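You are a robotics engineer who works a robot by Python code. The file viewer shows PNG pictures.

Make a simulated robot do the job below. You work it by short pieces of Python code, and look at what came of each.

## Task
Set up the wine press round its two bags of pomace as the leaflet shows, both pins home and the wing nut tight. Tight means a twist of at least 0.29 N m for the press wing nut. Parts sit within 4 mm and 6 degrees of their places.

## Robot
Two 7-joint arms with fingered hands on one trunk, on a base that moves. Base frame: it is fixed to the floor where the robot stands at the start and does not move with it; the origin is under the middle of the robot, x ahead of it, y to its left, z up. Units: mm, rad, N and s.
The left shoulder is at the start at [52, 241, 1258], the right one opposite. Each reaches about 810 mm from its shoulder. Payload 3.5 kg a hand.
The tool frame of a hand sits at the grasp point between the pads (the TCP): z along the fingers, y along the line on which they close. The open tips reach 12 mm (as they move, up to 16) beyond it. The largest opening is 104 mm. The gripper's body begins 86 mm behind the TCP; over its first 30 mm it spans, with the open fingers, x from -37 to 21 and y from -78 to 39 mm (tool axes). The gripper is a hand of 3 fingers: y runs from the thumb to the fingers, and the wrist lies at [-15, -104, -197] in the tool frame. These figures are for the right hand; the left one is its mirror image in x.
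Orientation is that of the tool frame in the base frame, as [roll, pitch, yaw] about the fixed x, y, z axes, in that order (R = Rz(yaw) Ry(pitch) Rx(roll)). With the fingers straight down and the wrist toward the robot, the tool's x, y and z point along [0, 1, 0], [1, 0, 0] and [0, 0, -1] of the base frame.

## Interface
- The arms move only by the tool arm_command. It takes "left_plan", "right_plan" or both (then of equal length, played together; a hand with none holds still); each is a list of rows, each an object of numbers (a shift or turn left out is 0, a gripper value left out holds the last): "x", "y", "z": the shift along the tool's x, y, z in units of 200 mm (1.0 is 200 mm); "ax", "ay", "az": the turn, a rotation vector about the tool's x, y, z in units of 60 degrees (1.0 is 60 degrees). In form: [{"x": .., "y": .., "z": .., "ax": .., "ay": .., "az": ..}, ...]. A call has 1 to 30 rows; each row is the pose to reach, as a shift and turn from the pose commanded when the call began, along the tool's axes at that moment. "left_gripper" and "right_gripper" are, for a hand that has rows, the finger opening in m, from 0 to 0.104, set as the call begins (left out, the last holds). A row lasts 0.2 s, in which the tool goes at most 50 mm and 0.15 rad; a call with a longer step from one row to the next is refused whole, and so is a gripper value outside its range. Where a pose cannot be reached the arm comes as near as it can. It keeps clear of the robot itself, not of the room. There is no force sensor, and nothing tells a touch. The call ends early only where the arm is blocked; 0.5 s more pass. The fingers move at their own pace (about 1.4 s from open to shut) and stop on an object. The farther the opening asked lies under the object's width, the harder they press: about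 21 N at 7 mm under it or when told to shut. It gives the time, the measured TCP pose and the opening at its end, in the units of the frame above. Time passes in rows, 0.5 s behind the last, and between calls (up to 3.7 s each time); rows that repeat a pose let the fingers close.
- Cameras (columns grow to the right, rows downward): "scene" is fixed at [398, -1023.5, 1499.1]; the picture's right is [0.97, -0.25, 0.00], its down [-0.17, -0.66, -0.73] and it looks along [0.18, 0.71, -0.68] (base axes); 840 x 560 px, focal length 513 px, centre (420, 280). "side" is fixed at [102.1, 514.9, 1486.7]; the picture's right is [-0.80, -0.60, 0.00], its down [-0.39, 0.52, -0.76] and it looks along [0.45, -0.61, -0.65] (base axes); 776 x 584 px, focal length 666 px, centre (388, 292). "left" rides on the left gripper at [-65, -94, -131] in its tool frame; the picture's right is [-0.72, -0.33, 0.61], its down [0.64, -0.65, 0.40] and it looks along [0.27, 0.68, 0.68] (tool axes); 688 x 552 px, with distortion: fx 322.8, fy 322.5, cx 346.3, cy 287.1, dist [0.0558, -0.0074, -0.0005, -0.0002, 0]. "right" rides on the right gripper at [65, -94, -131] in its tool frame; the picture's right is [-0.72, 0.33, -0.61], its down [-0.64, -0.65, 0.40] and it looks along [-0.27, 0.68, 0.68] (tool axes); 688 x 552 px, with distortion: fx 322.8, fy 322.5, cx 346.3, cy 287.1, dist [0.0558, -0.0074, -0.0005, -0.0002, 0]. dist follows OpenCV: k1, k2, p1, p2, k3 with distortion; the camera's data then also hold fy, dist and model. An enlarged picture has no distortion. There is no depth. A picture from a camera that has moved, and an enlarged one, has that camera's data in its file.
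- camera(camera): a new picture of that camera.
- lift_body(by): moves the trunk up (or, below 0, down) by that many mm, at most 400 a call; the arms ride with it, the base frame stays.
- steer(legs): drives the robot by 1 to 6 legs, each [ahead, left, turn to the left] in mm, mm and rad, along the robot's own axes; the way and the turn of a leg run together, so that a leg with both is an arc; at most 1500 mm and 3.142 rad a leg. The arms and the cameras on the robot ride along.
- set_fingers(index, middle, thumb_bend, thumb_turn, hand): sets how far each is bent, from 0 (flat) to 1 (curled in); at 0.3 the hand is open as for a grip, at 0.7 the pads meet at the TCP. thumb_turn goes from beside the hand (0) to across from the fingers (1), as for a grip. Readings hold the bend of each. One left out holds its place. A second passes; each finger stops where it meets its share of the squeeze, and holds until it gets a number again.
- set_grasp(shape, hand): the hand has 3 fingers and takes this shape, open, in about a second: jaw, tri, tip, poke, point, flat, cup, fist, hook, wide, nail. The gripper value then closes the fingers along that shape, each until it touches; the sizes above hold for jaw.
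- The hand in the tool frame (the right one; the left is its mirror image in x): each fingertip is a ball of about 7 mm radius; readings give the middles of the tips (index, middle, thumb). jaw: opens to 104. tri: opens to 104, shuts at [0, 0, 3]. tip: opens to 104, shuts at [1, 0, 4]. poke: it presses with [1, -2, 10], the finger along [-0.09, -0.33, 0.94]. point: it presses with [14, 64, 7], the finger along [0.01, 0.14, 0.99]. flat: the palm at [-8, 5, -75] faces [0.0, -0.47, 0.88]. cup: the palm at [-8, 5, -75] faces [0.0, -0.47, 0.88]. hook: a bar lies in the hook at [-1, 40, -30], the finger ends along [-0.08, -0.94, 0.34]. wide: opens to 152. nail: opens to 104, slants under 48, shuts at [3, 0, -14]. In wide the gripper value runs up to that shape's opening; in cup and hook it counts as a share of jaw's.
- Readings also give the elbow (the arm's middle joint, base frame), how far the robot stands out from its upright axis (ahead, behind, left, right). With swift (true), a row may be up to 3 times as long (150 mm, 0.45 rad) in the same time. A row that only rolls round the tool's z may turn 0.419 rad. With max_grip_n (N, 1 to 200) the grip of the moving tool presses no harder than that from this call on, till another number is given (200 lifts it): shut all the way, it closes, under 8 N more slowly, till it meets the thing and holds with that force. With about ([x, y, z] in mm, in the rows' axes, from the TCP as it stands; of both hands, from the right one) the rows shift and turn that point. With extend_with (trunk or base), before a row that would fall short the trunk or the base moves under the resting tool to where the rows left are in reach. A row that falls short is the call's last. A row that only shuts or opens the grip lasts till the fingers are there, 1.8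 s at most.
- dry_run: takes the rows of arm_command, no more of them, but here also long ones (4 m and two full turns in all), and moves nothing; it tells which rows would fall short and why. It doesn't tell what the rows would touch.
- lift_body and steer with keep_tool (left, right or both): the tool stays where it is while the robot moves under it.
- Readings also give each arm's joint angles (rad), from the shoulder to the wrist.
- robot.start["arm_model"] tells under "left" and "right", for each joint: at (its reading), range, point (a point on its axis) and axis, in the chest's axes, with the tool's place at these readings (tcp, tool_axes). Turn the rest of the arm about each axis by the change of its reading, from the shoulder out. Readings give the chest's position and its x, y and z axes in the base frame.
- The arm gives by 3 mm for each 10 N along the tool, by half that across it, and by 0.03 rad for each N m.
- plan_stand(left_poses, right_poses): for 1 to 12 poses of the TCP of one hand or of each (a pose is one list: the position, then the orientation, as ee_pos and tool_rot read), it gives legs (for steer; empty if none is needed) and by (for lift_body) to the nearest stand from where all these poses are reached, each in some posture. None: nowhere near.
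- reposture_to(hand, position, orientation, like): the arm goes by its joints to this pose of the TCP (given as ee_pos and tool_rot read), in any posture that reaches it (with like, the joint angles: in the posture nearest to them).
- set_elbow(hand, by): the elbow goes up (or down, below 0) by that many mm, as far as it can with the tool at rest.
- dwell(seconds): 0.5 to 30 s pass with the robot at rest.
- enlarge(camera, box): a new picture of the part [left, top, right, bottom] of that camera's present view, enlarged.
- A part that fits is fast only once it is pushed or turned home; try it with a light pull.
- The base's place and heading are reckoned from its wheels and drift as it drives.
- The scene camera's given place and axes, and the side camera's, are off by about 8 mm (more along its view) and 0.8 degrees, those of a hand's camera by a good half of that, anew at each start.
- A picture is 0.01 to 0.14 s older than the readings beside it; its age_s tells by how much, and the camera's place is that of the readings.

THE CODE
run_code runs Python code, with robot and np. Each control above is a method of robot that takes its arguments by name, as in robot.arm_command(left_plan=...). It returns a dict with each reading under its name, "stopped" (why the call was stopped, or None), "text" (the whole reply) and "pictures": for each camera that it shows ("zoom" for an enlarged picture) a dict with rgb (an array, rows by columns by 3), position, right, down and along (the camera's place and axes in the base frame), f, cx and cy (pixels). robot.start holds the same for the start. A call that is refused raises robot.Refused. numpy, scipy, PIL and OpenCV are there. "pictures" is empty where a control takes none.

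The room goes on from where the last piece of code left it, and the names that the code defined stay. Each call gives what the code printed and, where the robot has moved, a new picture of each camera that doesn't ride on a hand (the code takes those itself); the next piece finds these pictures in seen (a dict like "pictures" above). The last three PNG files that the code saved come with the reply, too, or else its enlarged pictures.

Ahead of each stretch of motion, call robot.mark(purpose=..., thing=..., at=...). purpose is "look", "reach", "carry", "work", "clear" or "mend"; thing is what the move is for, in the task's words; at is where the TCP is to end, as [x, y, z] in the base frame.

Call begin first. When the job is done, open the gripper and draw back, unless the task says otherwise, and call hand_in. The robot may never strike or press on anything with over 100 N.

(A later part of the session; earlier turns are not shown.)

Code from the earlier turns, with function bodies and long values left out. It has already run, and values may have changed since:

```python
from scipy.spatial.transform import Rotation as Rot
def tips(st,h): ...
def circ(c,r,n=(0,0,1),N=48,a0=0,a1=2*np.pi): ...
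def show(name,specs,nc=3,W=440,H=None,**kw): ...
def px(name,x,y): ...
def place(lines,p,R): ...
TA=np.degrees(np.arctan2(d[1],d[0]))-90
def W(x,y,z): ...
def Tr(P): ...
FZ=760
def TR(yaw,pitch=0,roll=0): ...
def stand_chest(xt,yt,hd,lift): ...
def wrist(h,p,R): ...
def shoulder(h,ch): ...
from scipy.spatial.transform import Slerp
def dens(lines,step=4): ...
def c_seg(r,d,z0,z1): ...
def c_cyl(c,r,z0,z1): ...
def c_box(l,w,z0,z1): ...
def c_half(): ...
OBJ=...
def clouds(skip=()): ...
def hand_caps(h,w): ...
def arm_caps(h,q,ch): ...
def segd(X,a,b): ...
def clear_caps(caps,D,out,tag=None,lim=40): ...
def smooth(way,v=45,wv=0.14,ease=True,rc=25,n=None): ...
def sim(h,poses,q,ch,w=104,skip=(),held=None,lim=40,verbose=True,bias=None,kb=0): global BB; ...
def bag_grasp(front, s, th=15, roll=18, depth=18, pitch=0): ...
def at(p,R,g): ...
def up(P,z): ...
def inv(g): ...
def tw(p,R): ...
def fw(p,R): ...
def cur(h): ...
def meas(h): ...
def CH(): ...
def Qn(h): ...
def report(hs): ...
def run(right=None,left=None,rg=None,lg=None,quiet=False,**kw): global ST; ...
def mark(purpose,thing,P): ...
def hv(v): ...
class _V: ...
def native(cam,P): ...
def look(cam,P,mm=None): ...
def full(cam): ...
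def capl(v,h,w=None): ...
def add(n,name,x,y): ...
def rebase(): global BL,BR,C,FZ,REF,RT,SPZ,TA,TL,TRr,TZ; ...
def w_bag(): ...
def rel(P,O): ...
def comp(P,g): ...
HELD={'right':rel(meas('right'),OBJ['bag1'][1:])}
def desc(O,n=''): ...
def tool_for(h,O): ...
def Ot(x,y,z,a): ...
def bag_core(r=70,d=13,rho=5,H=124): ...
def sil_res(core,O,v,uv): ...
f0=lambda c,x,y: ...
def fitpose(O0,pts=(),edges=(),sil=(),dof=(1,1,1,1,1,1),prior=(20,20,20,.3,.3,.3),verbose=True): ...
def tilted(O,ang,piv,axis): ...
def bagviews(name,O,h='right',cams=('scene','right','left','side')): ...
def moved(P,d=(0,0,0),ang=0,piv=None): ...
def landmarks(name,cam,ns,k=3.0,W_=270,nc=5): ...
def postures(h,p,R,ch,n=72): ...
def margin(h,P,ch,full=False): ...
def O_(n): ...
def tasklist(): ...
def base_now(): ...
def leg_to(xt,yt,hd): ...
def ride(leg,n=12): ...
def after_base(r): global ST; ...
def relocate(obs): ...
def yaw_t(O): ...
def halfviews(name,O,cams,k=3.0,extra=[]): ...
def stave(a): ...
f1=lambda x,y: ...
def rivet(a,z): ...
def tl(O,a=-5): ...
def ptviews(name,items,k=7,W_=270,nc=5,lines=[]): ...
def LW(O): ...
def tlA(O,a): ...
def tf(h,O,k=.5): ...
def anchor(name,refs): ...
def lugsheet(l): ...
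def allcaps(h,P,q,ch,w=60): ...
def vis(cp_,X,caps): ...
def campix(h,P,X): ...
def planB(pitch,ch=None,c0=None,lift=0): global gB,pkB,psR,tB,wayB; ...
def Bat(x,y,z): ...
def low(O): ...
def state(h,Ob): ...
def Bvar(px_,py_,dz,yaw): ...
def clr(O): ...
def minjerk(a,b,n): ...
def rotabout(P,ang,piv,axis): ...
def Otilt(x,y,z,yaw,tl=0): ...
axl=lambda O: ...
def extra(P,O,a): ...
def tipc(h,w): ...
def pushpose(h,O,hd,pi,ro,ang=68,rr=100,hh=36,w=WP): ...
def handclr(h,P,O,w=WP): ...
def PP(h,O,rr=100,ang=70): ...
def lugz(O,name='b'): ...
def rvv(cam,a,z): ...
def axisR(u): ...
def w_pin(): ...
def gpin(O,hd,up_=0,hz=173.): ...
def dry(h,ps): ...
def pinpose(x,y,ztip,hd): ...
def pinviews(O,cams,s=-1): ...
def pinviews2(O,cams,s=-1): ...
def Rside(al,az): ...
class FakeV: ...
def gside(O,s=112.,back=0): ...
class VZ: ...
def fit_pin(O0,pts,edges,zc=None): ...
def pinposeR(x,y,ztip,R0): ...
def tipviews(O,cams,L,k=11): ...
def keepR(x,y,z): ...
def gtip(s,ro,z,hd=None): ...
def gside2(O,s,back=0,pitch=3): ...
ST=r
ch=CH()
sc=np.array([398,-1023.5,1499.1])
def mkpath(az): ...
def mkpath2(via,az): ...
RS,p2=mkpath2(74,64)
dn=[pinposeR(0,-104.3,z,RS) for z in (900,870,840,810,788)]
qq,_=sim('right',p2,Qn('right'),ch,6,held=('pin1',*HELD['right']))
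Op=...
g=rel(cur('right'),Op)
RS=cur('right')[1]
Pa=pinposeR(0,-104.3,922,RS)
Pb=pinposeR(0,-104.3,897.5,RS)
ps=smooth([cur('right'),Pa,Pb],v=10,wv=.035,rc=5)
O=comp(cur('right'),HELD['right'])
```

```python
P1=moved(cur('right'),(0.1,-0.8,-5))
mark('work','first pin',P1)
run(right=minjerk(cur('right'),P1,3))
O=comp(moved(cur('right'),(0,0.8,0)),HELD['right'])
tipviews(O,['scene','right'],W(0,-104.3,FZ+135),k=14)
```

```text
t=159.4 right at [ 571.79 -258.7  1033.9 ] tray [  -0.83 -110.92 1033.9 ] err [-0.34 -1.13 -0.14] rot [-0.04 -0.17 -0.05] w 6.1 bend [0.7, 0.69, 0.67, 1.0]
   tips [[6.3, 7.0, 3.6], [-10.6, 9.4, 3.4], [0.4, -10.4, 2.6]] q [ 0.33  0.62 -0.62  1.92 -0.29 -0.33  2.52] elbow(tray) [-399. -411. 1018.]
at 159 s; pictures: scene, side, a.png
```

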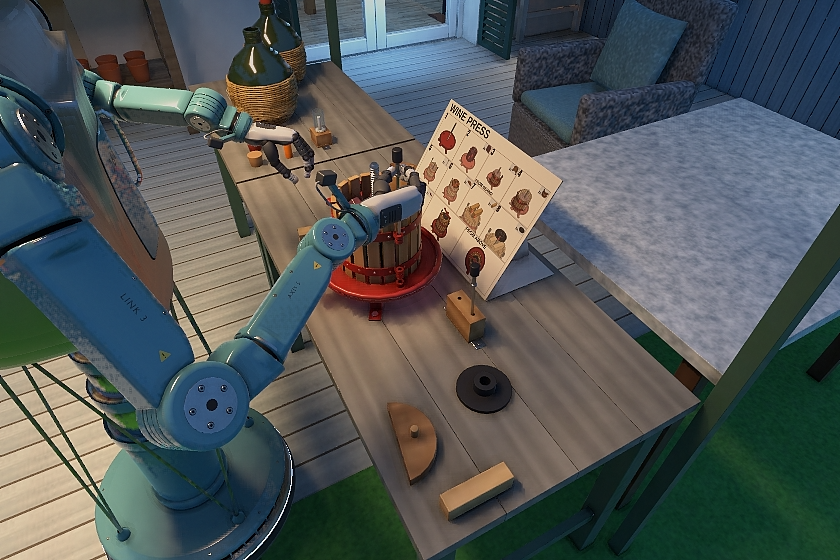

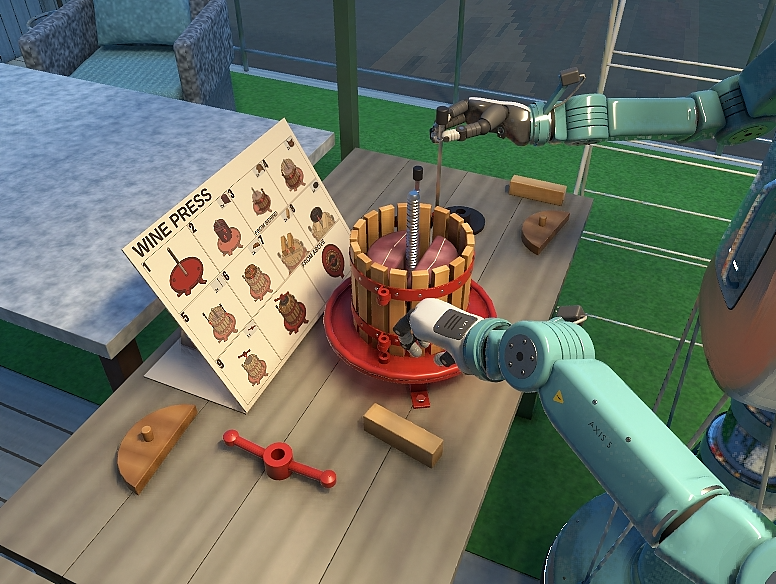

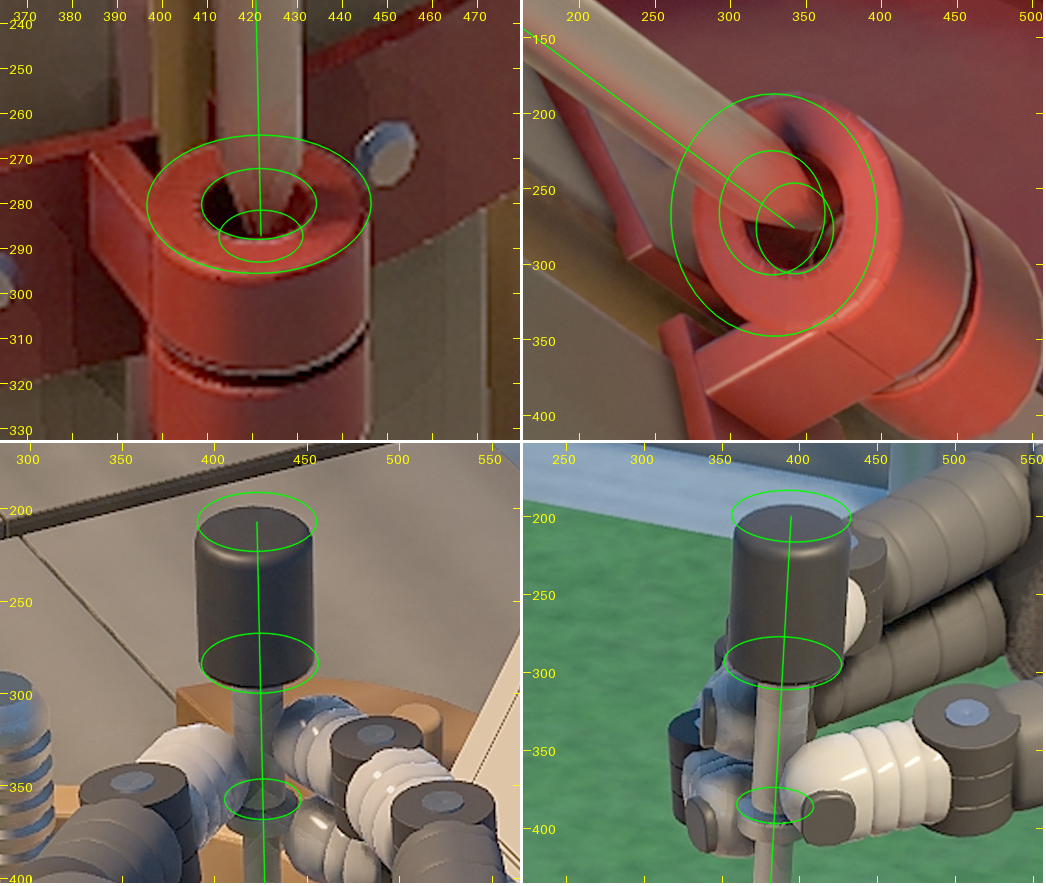

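```python
HELD['right']=rel(cur('right'),O)
def stepdown(dz,dx=0,dy=0,n=3,L=W(0,-104.3,FZ+135),cams=('scene','right'),h='right'):
    P1=moved(cur(h),(dx,dy,-dz)); run(**{h:minjerk(cur(h),P1,n)})
    O=comp(cur(h),HELD[h]); print('tip',Tr(O[0]))
    col=O[0]+O[1]@[0,0,160]; ln=place(w_pin(),*O)+[circ(L,4.1),circ(L,8)]; c=L+[0,0,-4]
    sp=[(look(cam,c,45),c,12) for cam in cams]+[(look(cam,col,70),col,6.5) for cam in ('scene','side')]
    show('a',sp,nc=max(2,len(cams)),W=520 if len(cams)<3 else 450,H=440,gain=1.6,lines=ln); return O
O=stepdown(5.5)
```

```text
t=160.5 right at [ 571.1  -257.99 1027.6 ] tray [  -1.35 -110.08 1027.6 ] err [-1.04 -0.43 -0.94] rot [-0.04 -0.17 -0.05] w 6.1 bend [0.7, 0.69, 0.67, 1.0]
   tips [[6.3, 7.0, 3.6], [-10.6, 9.4, 3.4], [0.4, -10.4, 2.6]] q [ 0.31  0.61 -0.62  1.91 -0.3  -0.31  2.52] elbow(tray) [-403. -414. 1011.]
tip [   0.1 -104.3  887. ]
at 160 s; pictures: scene, side, a.png
```

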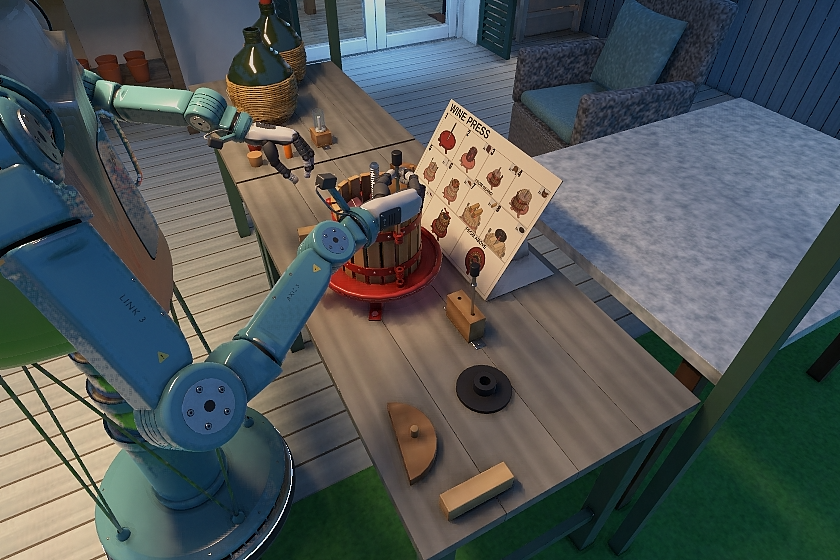

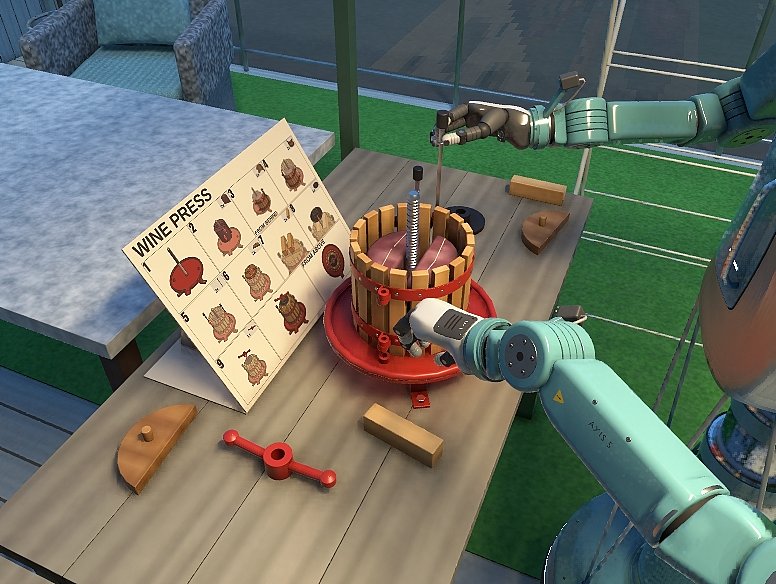

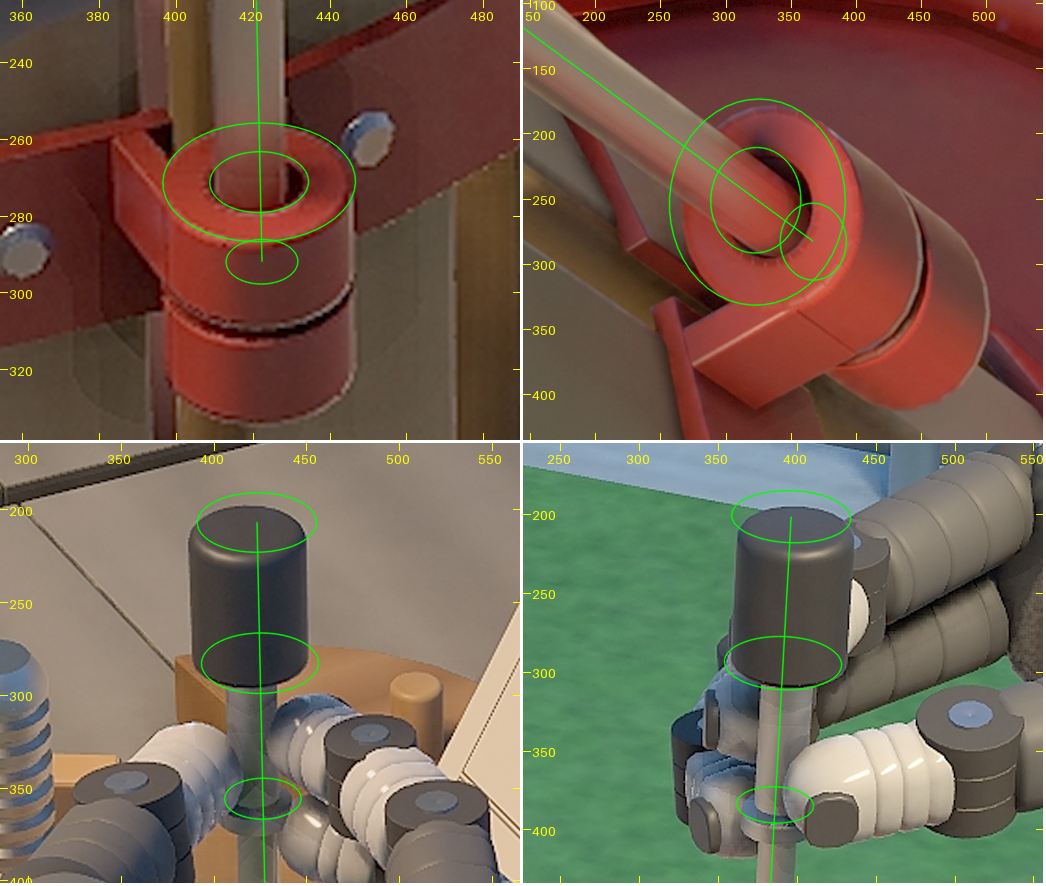

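```python
O=stepdown(7,dx=0.6)
```

```text
t=161.3 right at [ 571.39 -258.9  1021.5 ] tray [  -1.26 -111.02 1021.5 ] err [-1.33 -1.47 -0.04] rot [-0.08 -0.24 -0.05] w 6.1 bend [0.7, 0.69, 0.67, 1.0]
   tips [[6.3, 7.0, 3.6], [-10.6, 9.4, 3.4], [0.4, -10.4, 2.6]] q [ 0.3   0.6  -0.61  1.89 -0.31 -0.29  2.51] elbow(tray) [-408. -407. 1010.]
tip [   0.7 -104.3  880. ]
at 161 s; pictures: scene, side, a.png
```

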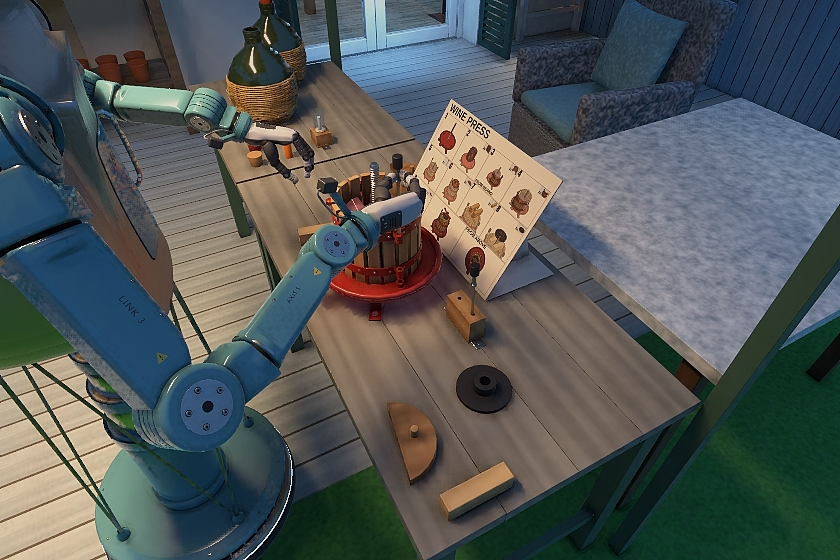

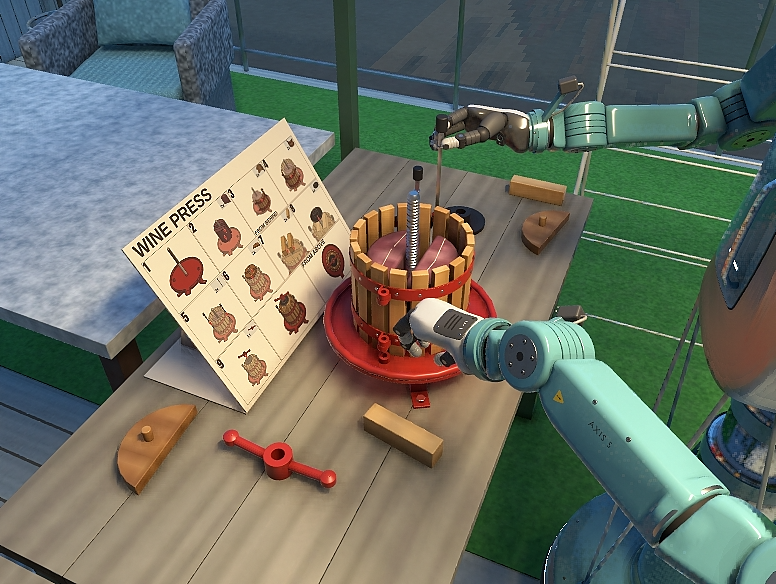

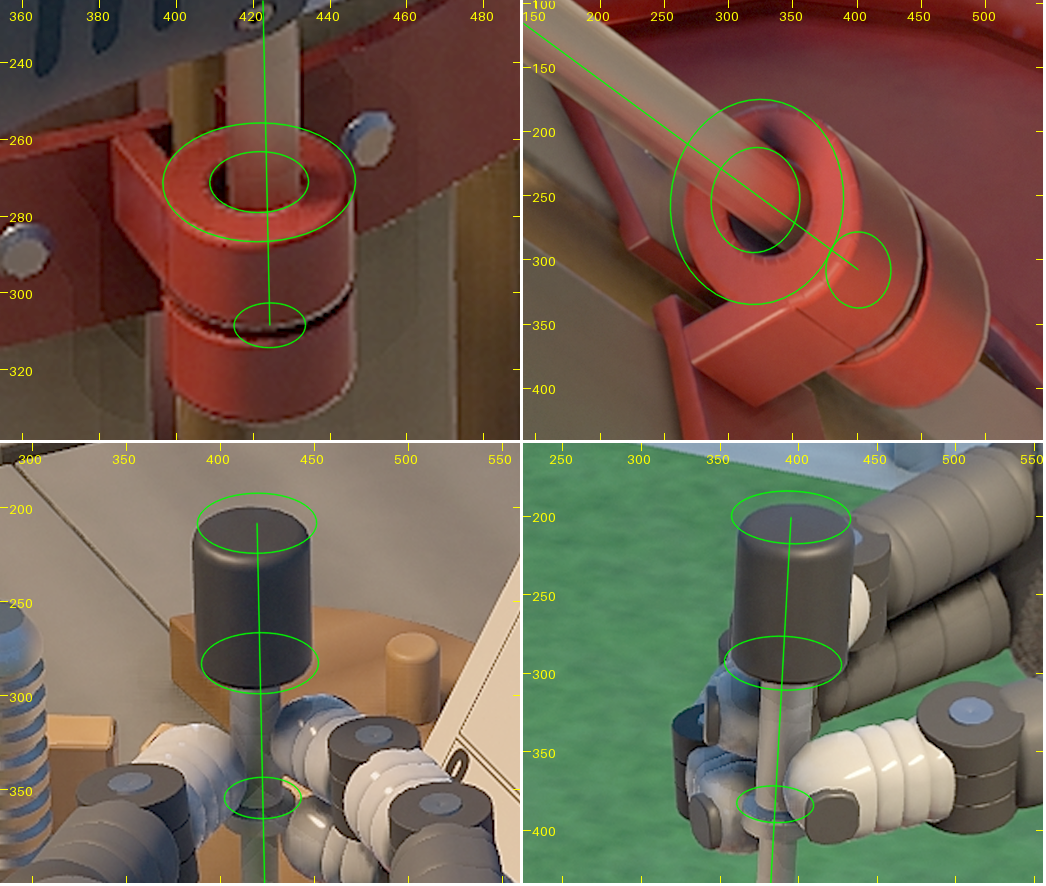

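```python
O=stepdown(71.5,dx=-0.3,n=8,L=W(0,-104.3,FZ+45))
```

```text
t=163.2 right at [ 571.8 -256.6  950.4] tray [  -0.35 -108.87  950.4 ] err [-0.63  0.9   0.36] rot [-0.08 -0.24 -0.05] w 5.2 bend [0.7, 0.69, 0.67, 1.0]
   tips [[5.7, 7.3, 3.5], [-10.9, 9.1, 2.4], [0.1, -10.5, 2.7]] q [ 0.19  0.42 -0.49  1.65 -0.42 -0.04  2.44] elbow(tray) [-427. -367.  979.]
tip [   0.4 -104.3  808.5]
at 163 s; pictures: scene, side, a.png
```

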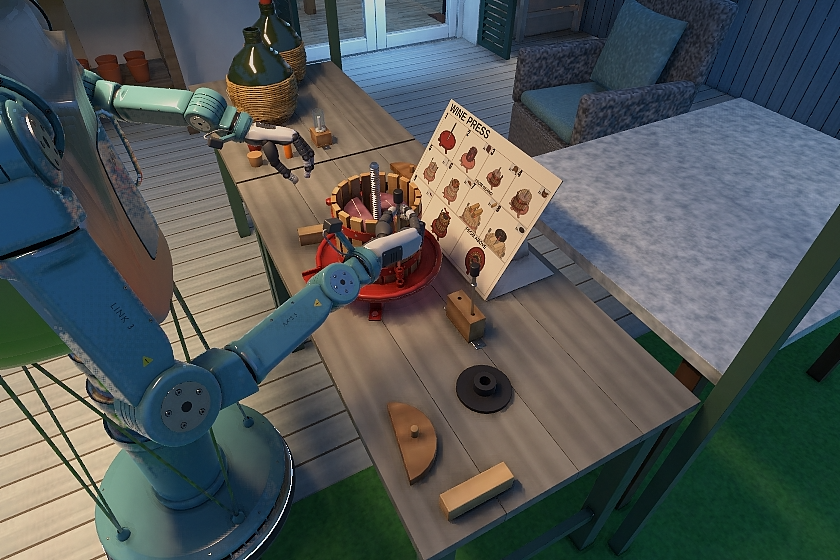

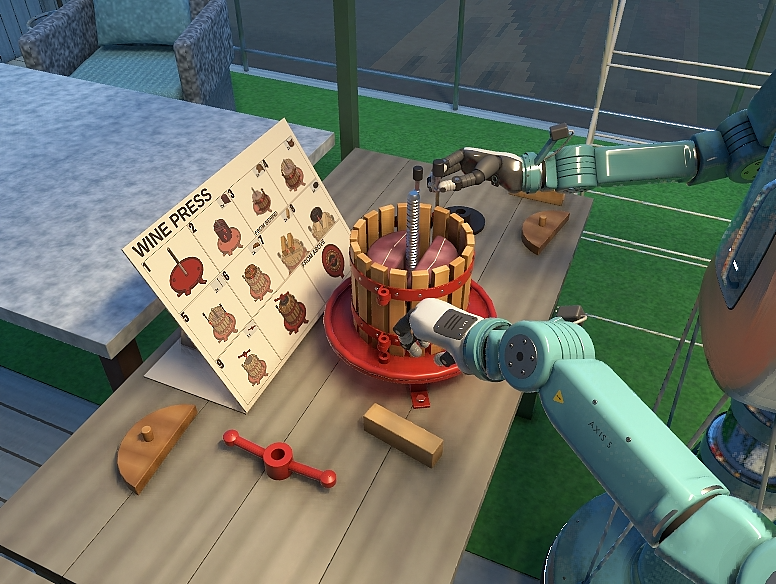

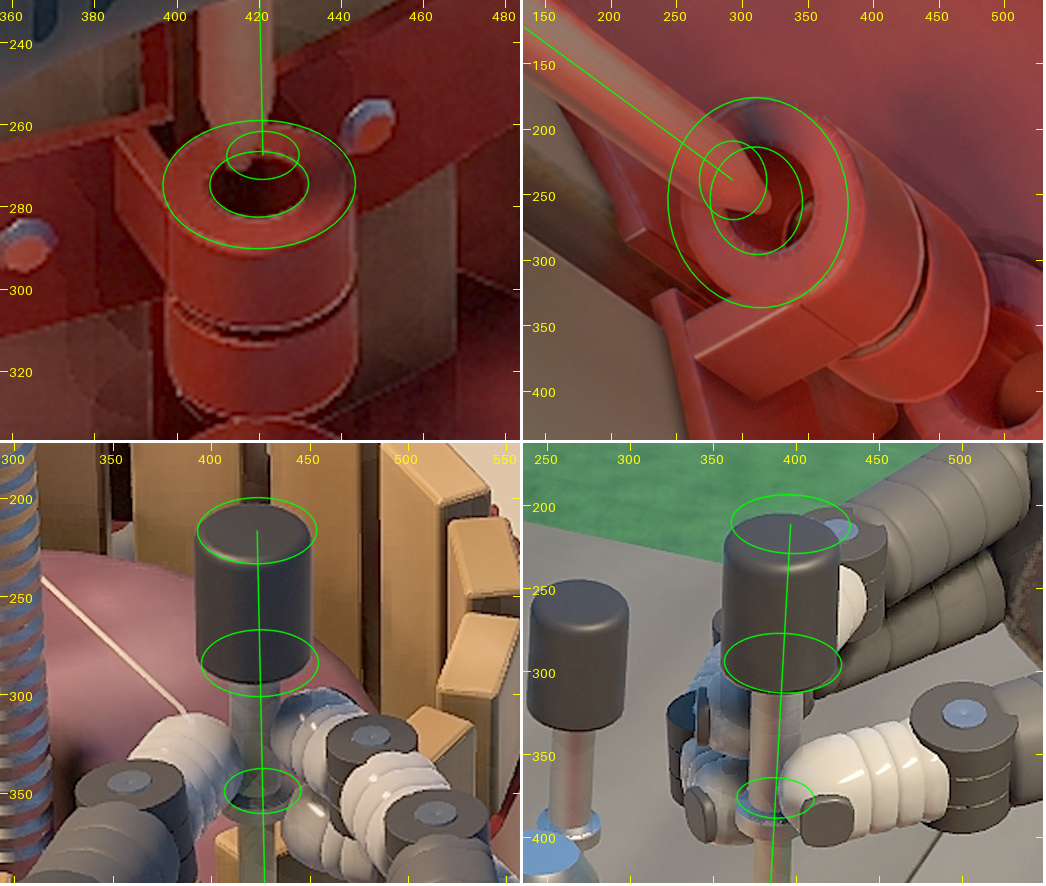

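```python
P0=cur('right'); ps=[moved(P0,(0.8,-1.4,0)),moved(P0,(0.8,-1.4,-1.5)),moved(P0,(0.8,-1.4,-4)),moved(P0,(0.8,-1.4,-6))]
run(right=ps[:3])
O=stepdown(2.5,n=1,L=W(0,-104.3,FZ+45)) if False else None
def seeL(L,cams=('scene','right'),h='right'):
    O=comp(cur(h),HELD[h]); print('tip',Tr(O[0]))
    col=O[0]+O[1]@[0,0,160]; ln=place(w_pin(),*O)+[circ(L,4.1),circ(L,8)]; c=L+[0,0,-4]
    sp=[(look(cam,c,45),c,12) for cam in cams]+[(look(cam,col,70),col,6.5) for cam in ('scene','side')]
    show('a',sp,nc=max(2,len(cams)),W=520 if len(cams)<3 else 450,H=440,gain=1.7,lines=ln); return O
O=seeL(W(0,-104.3,FZ+45))
```

```text
t=164.1 right at [ 572.09 -258.7   946.5 ] tray [  -0.54 -110.98  946.5 ] err [-1.43 -0.02  0.46] rot [-0.04 -0.17 -0.05] w 5.2 bend [0.7, 0.69, 0.67, 1.0]
   tips [[5.7, 7.3, 3.5], [-10.9, 9.1, 2.4], [0.1, -10.5, 2.7]] q [ 0.19  0.41 -0.49  1.64 -0.42 -0.03  2.43] elbow(tray) [-430. -362.  980.]
tip [   1.2 -105.7  804.5]
at 164 s; pictures: scene, side, a.png
```

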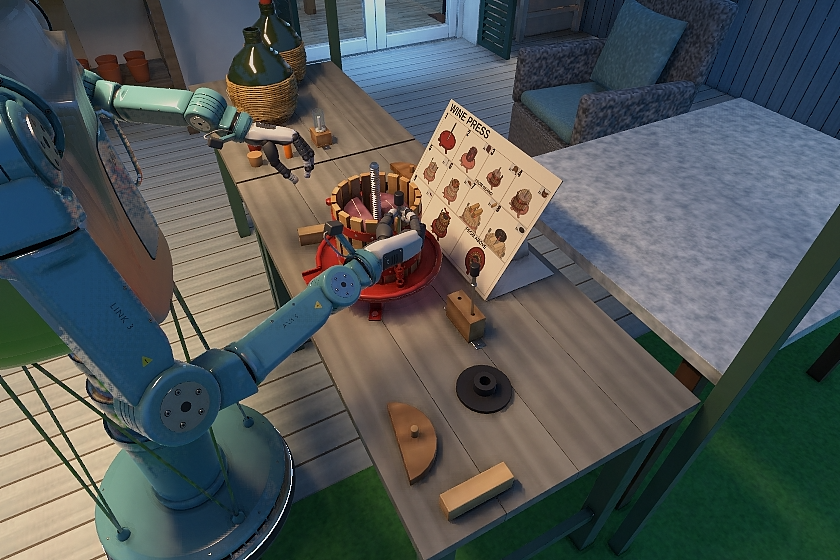

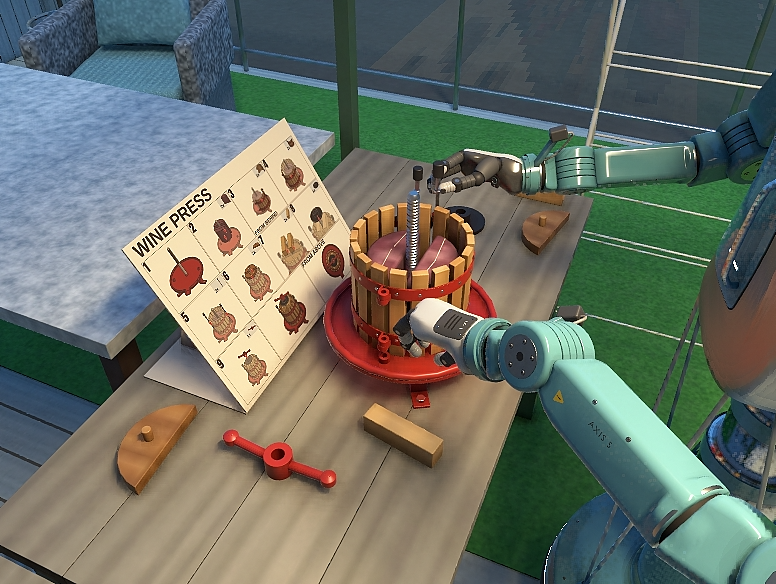

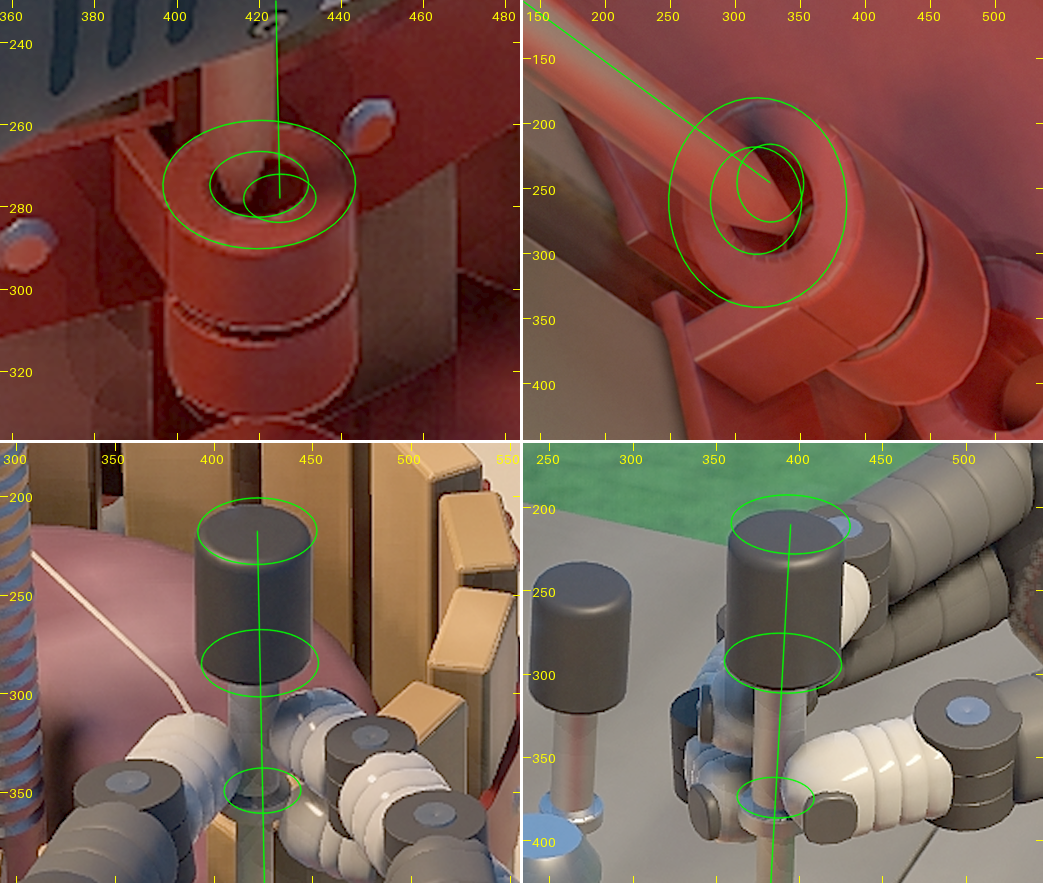

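```python
P0=cur('right'); ps=[moved(P0,(-0.2,0.3,-d)) for d in (2,5,8,11,14,16)]
sim('right',ps[-1:],None,CH(),6,skip=('pin1',))
run(right=ps)
O=seeL(W(0,-104.3,FZ+26))
```

```text
right rows 1
    [(7.9, 'tip-halfB', 0), (12.0, 'tip-halfA', 0), (22.1, 'mid-halfB', 0), (22.7, 'thb-halfB', 0), (30.2, 'mid-halfA', 0), (33.3, 'thb-halfA', 0), (34.0, 'idx-halfA', 0), (37.5, 'idx-halfB', 0)]
t=165.6 right at [ 572.  -258.4  930. ] tray [  -0.57 -110.67  930.  ] err [-1.27  0.04 -0.04] rot [-0.08 -0.24 -0.05] w 5.2 bend [0.7, 0.69, 0.67, 1.0]
   tips [[5.7, 7.3, 3.5], [-10.9, 9.1, 2.4], [0.1, -10.5, 2.7]] q [ 0.17  0.38 -0.46  1.58 -0.43  0.03  2.4 ] elbow(tray) [-436. -354.  976.]
tip [   1.  -105.4  788.5]
at 166 s; pictures: scene, side, a.png
```

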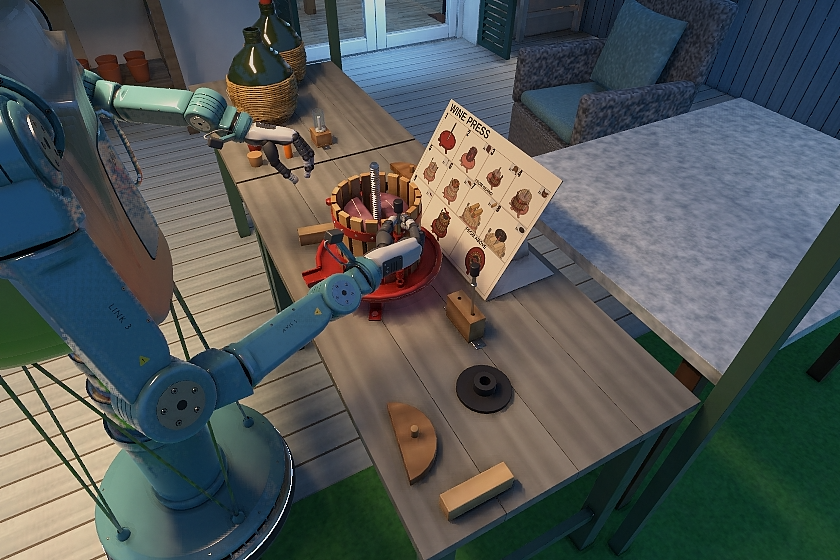

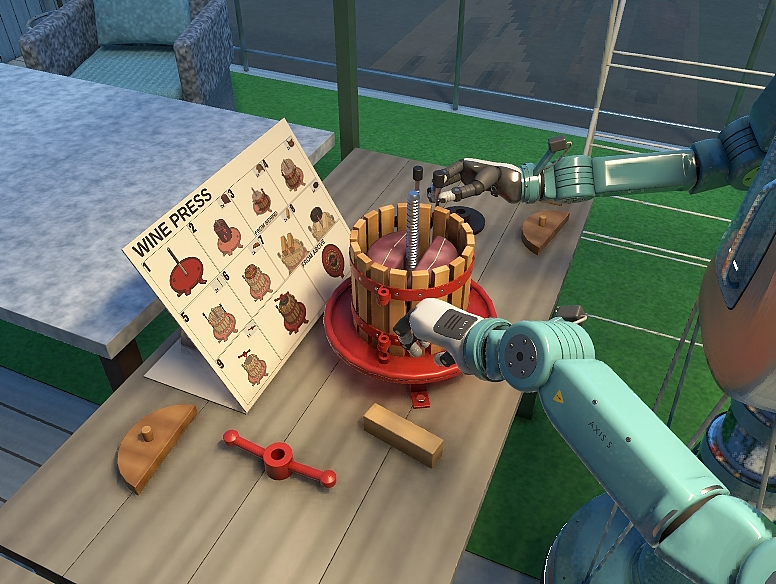

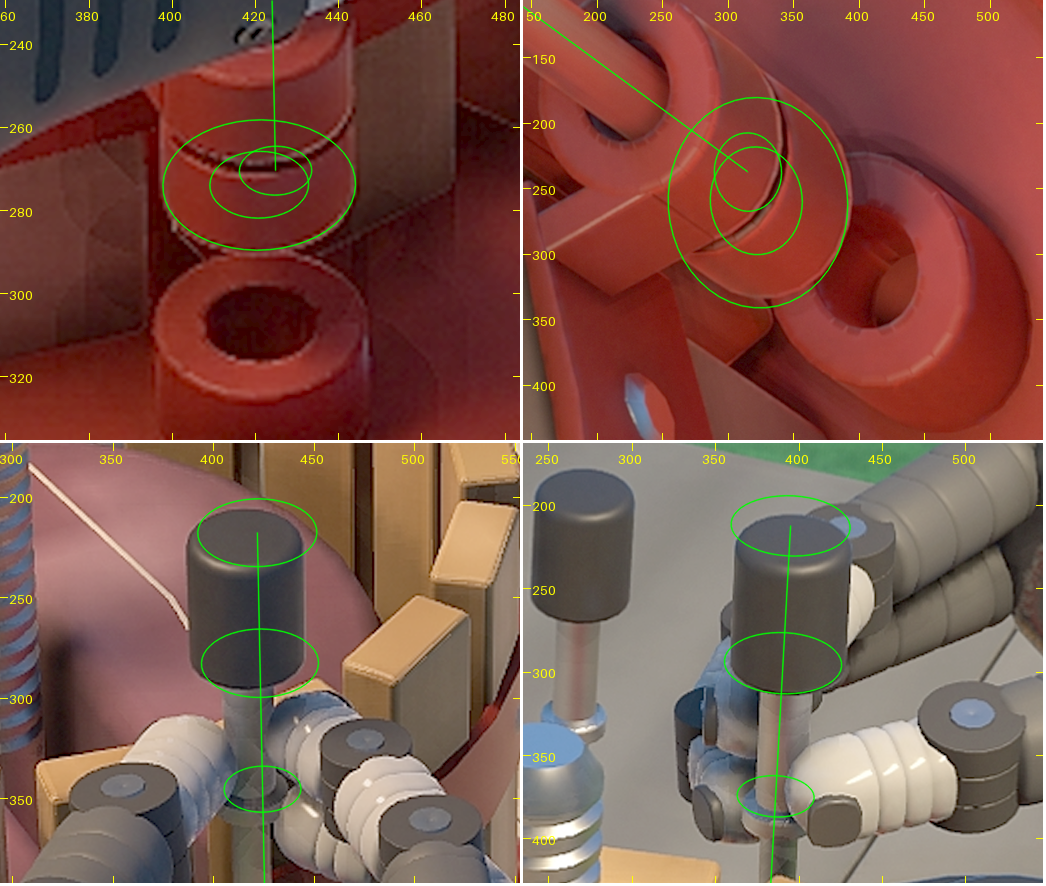

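```python
P0=cur('right'); P1=up(P0,2)
mark('clear','first pin',P1)
run(right=[P0,P1],rg=26)
Oh=(W(0,-104.3,764.4),np.eye(3))
c1=W(0,-104,905); c2=W(0,-104,778)
show('a',[(look(cam,c,80),c,7) for cam,c in (('right',c1),('right',c2),('scene',W(0,-104,930)),('scene',c2),('side',W(0,-104,930)))],nc=3,W=440,H=440,gain=1.7,lines=place(w_pin(),*Oh))
```

```text
t=167.5 right at [ 572.3 -257.3  932. ] tray [  -0.02 -109.66  932.  ] err [-0.96  1.14 -0.04] rot [-0.04 -0.17 -0.05] w 25.7 bend [0.6, 0.6, 0.61, 1.0]
   tips [[6.0, 20.1, 3.6], [-11.0, 19.2, 4.2], [-0.7, -21.0, 3.4]] q [ 0.18  0.38 -0.46  1.58 -0.43  0.02  2.4 ] elbow(tray) [-434. -351.  976.]
at 168 s; pictures: scene, side, a.png
```

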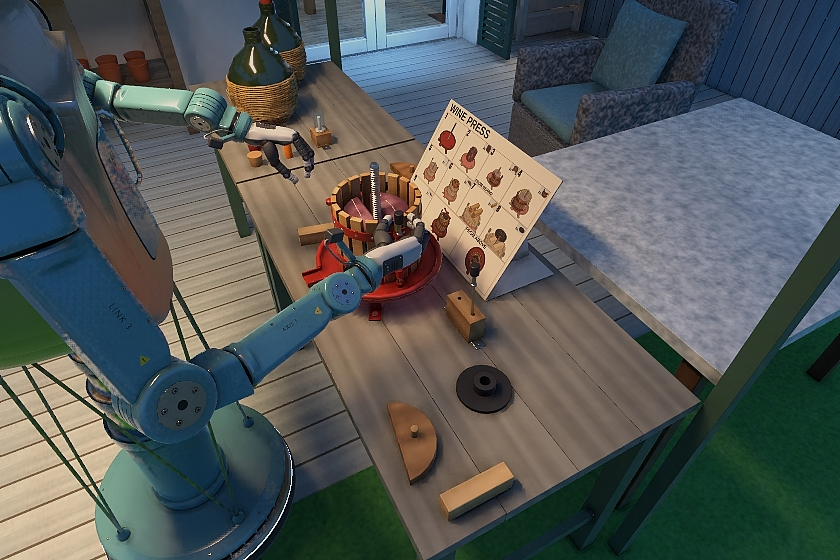

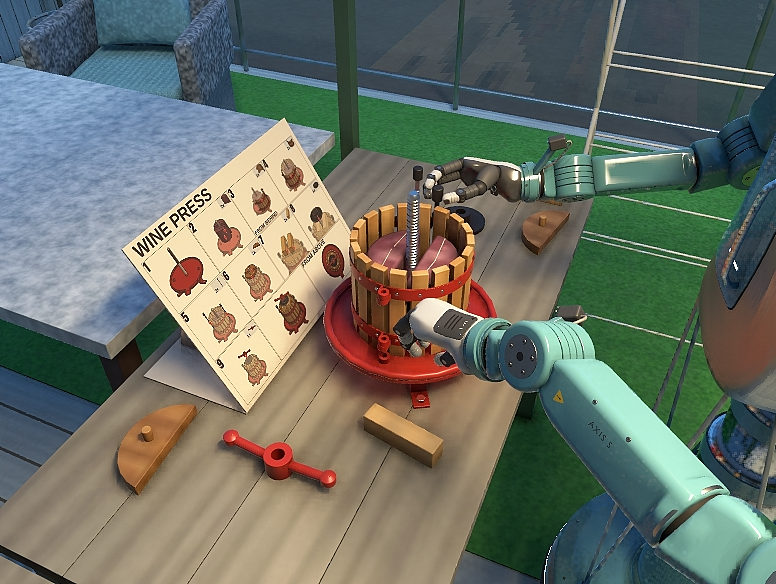

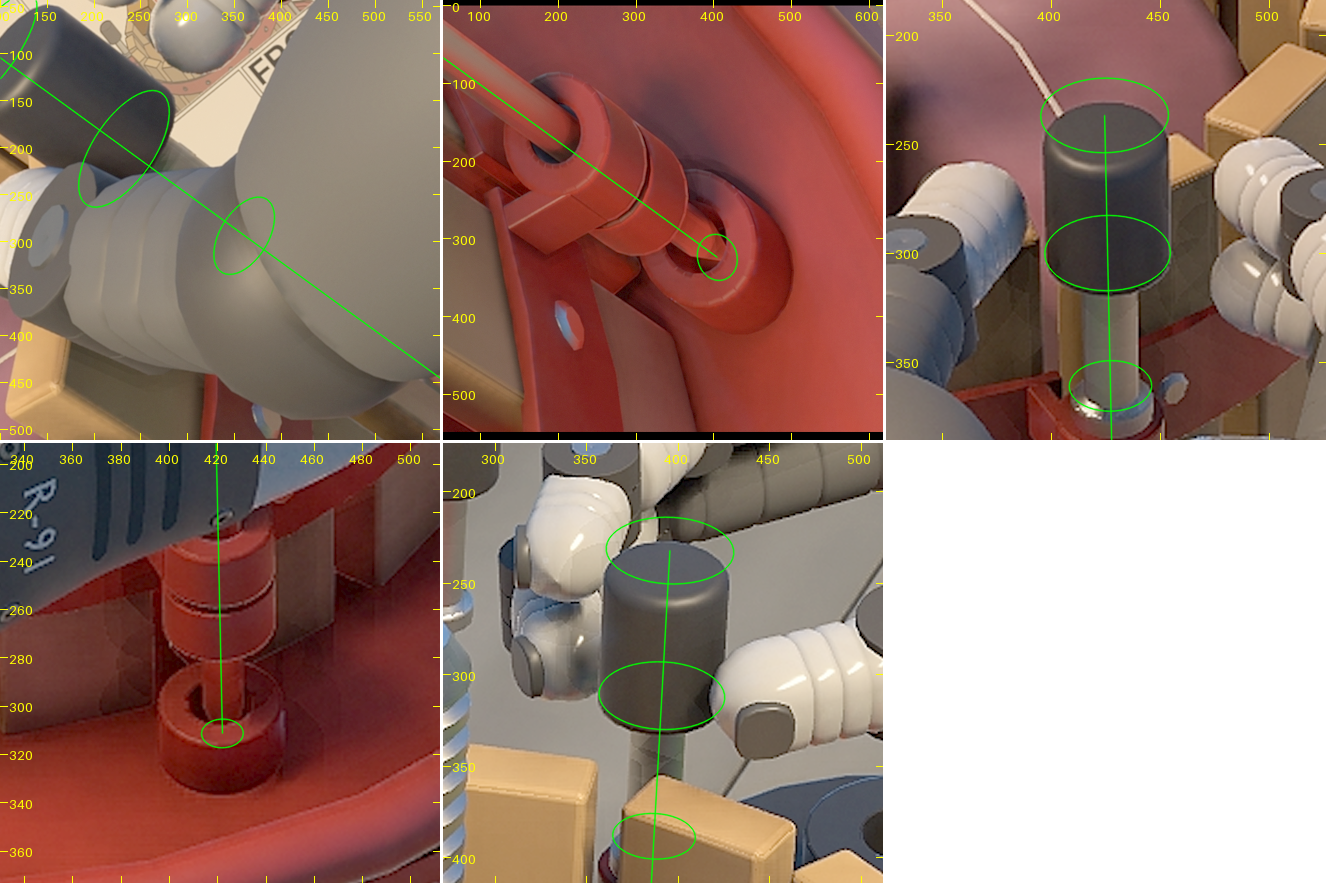

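```python
OBJ['pin1']=(OBJ['pin1'][0],W(0,-104.3,762.5),np.eye(3))
O2=O_('pin2')
def gpin(O,hd,up_=0,hz=172.,cx=-2.0):
    R=O[1]@TR(TA+hd); X=O[0]+O[1]@[0,0,hz+up_]
    return (X-R@[cx,0.6,3.6],R)
P0=cur('right'); G1=gpin(O2,20); G0=gpin(O2,20,15)
sl=Slerp([0,1],Rot.from_matrix([P0[1],G1[1]]))
way=[P0,(P0[0]-P0[1][:,2]*32+[0,0,4],sl(.03).as_matrix()),(W(45,-215,950),sl(.75).as_matrix()),gpin(O2,20,42),G0]
ps=smooth(way,v=34,wv=.135,rc=16)
q,_=sim('right',ps,Qn('right'),CH(),30)
g=rel(G1,O2); HELD['right']=g
Pf=pinposeR(0.6,104,926,TR(TA+30)); way2=[G1,(G1[0]+O2[1][:,2]*80,G1[1]),pinposeR(40,-170,935,TR(TA+22)),pinposeR(-55,-20,940,TR(TA+26)),pinposeR(-25,70,935,TR(TA+30)),Pf]
p2=smooth(way2,v=42,wv=.1,rc=40)
q2,_=sim('right',p2,q,CH(),15,held=('pin2',*g)); dn=[pinposeR(0.6,104,z,TR(TA+30)) for z in (900,860,820,790,763)]
q3,_=sim('right',dn,q2,CH(),15,skip=('pin2',)); dry('right',ps[::2]+[G1]+p2[1::2]+dn)
sd=np.array([102.1,514.9,1486.7]); print([round(vis(sd,W(0,104,z),allcaps('right',P,qq_,CH(),15))) for z,P,qq_ in ((897,dn[0],q2),(807,dn[2],q3))])
```

```text
right rows 16 ikerr 0.1 q_end [ 1.82  0.45 -2.56  1.27  1.35 -0.2   0.88] margin [1.02 0.85 0.   0.82 1.48 1.79 0.53] elbow_end(tray) [-205. -365. 1278.] maxdq 0.52
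    [(6.7, 'tip-pin2', 15), (10.4, 'tip-pin1', 0), (19.1, 'idx-pin2', 15), (21.1, 'tip-halfB', 0), (21.3, 'mid-pin2', 15), (22.9, 'thb-pin2', 15), (29.4, 'idx-pin1', 0), (30.9, 'thb-pin1', 0), (31.4, 'mid-pin1', 0)]
right rows 15 ikerr 0.1 q_end [ 2.19 -0.14 -2.2   1.28  1.8  -0.67  0.92] margin [0.5  0.26 0.   0.65 1.07 1.34 1.77] elbow_end(tray) [-224. -184. 1391.] maxdq 0.18
    [(0.4, 'pin2-pin1', 7), (1.6, 'pin2-holder', 0), (8.4, 'pin2-halfB', 13), (12.2, 'pin2-halfA', 14), (35.8, 'pin2-spindle', 10)]
right rows 5 ikerr 0.0 q_end [ 1.92 -0.3  -2.5   1.19  1.47 -0.41  1.3 ] margin [0.81 0.1  0.07 1.16 1.11 1.39 1.7 ] elbow_end(tray) [-209. -143. 1307.] maxdq 0.10
    [(8.7, 'tip-halfB', 4), (12.0, 'tip-halfA', 4), (25.8, 'mid-halfA', 4), (27.5, 'thb-halfB', 4), (36.5, 'thb-halfA', 4), (36.8, 'mid-halfB', 4), (36.9, 'idx-halfA', 4), (39.6, 'idx-halfB', 4)]
every row is in reach
right fingertips at the last pose, as now bent (base frame): [[534.0, -26.0, 934.0], [545.0, -39.0, 934.0], [508.0, -59.0, 935.0]]
[120, 119]
at 168 s; pictures: scene, side
```

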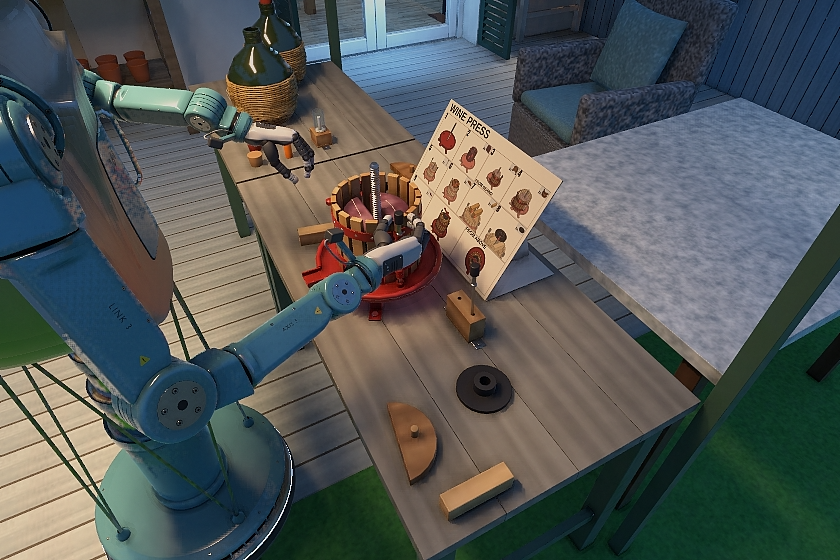

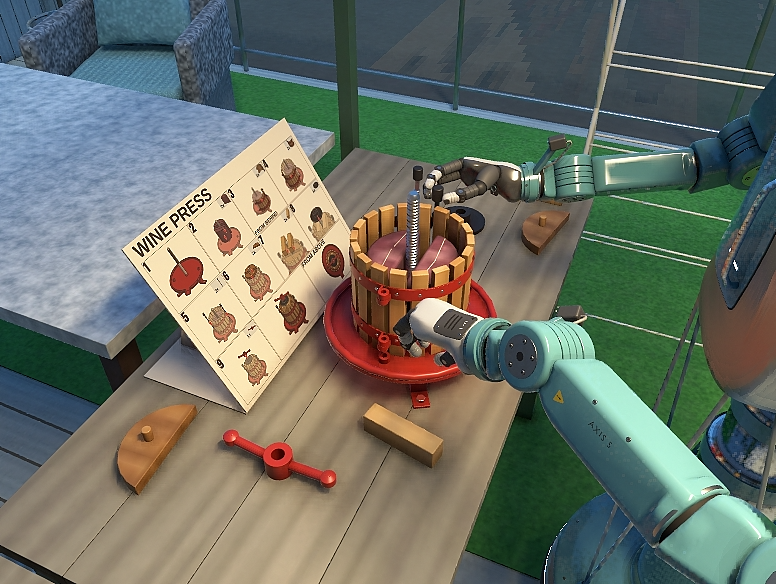

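```python
mark('reach','second pin',G1)
run(right=ps,rg=30)
c=O2[0]+O2[1][:,2]*171
tp=[tw(t,np.eye(3))[0] for t in tips(ST,'right')]; print([(G1[1].T@(t-c)).round(1) for t in tp])
show('a',[(look(cam,c,90),c,6) for cam in ('scene','side','right')],nc=3,W=440,H=500,gain=1.5,lines=place(w_pin(),*O2),pts=tp)
```

```text
t=171.4 right at [ 683.52 -365.88  894.4 ] tray [  84.17 -240.32  894.4 ] err [ 0.37 -1.35 -1.06] rot [-0.15 -0.04 -0.13] w 31.1 bend [0.59, 0.58, 0.58, 1.0]
   tips [[6.0, 22.2, 3.2], [-11.0, 22.2, 3.8], [0.0, -23.0, 2.9]] q [ 1.76  0.49 -2.45  1.25  1.31 -0.26  0.84] elbow(tray) [-208. -375. 1270.]
chest moved [-0.1 -0.8  4.2]
[array([  6.7,  21.2, -15.3]), array([-10.3,  21.1, -14.7]), array([  0.8, -24. , -15.6])]
at 171 s; pictures: scene, side, a.png
```

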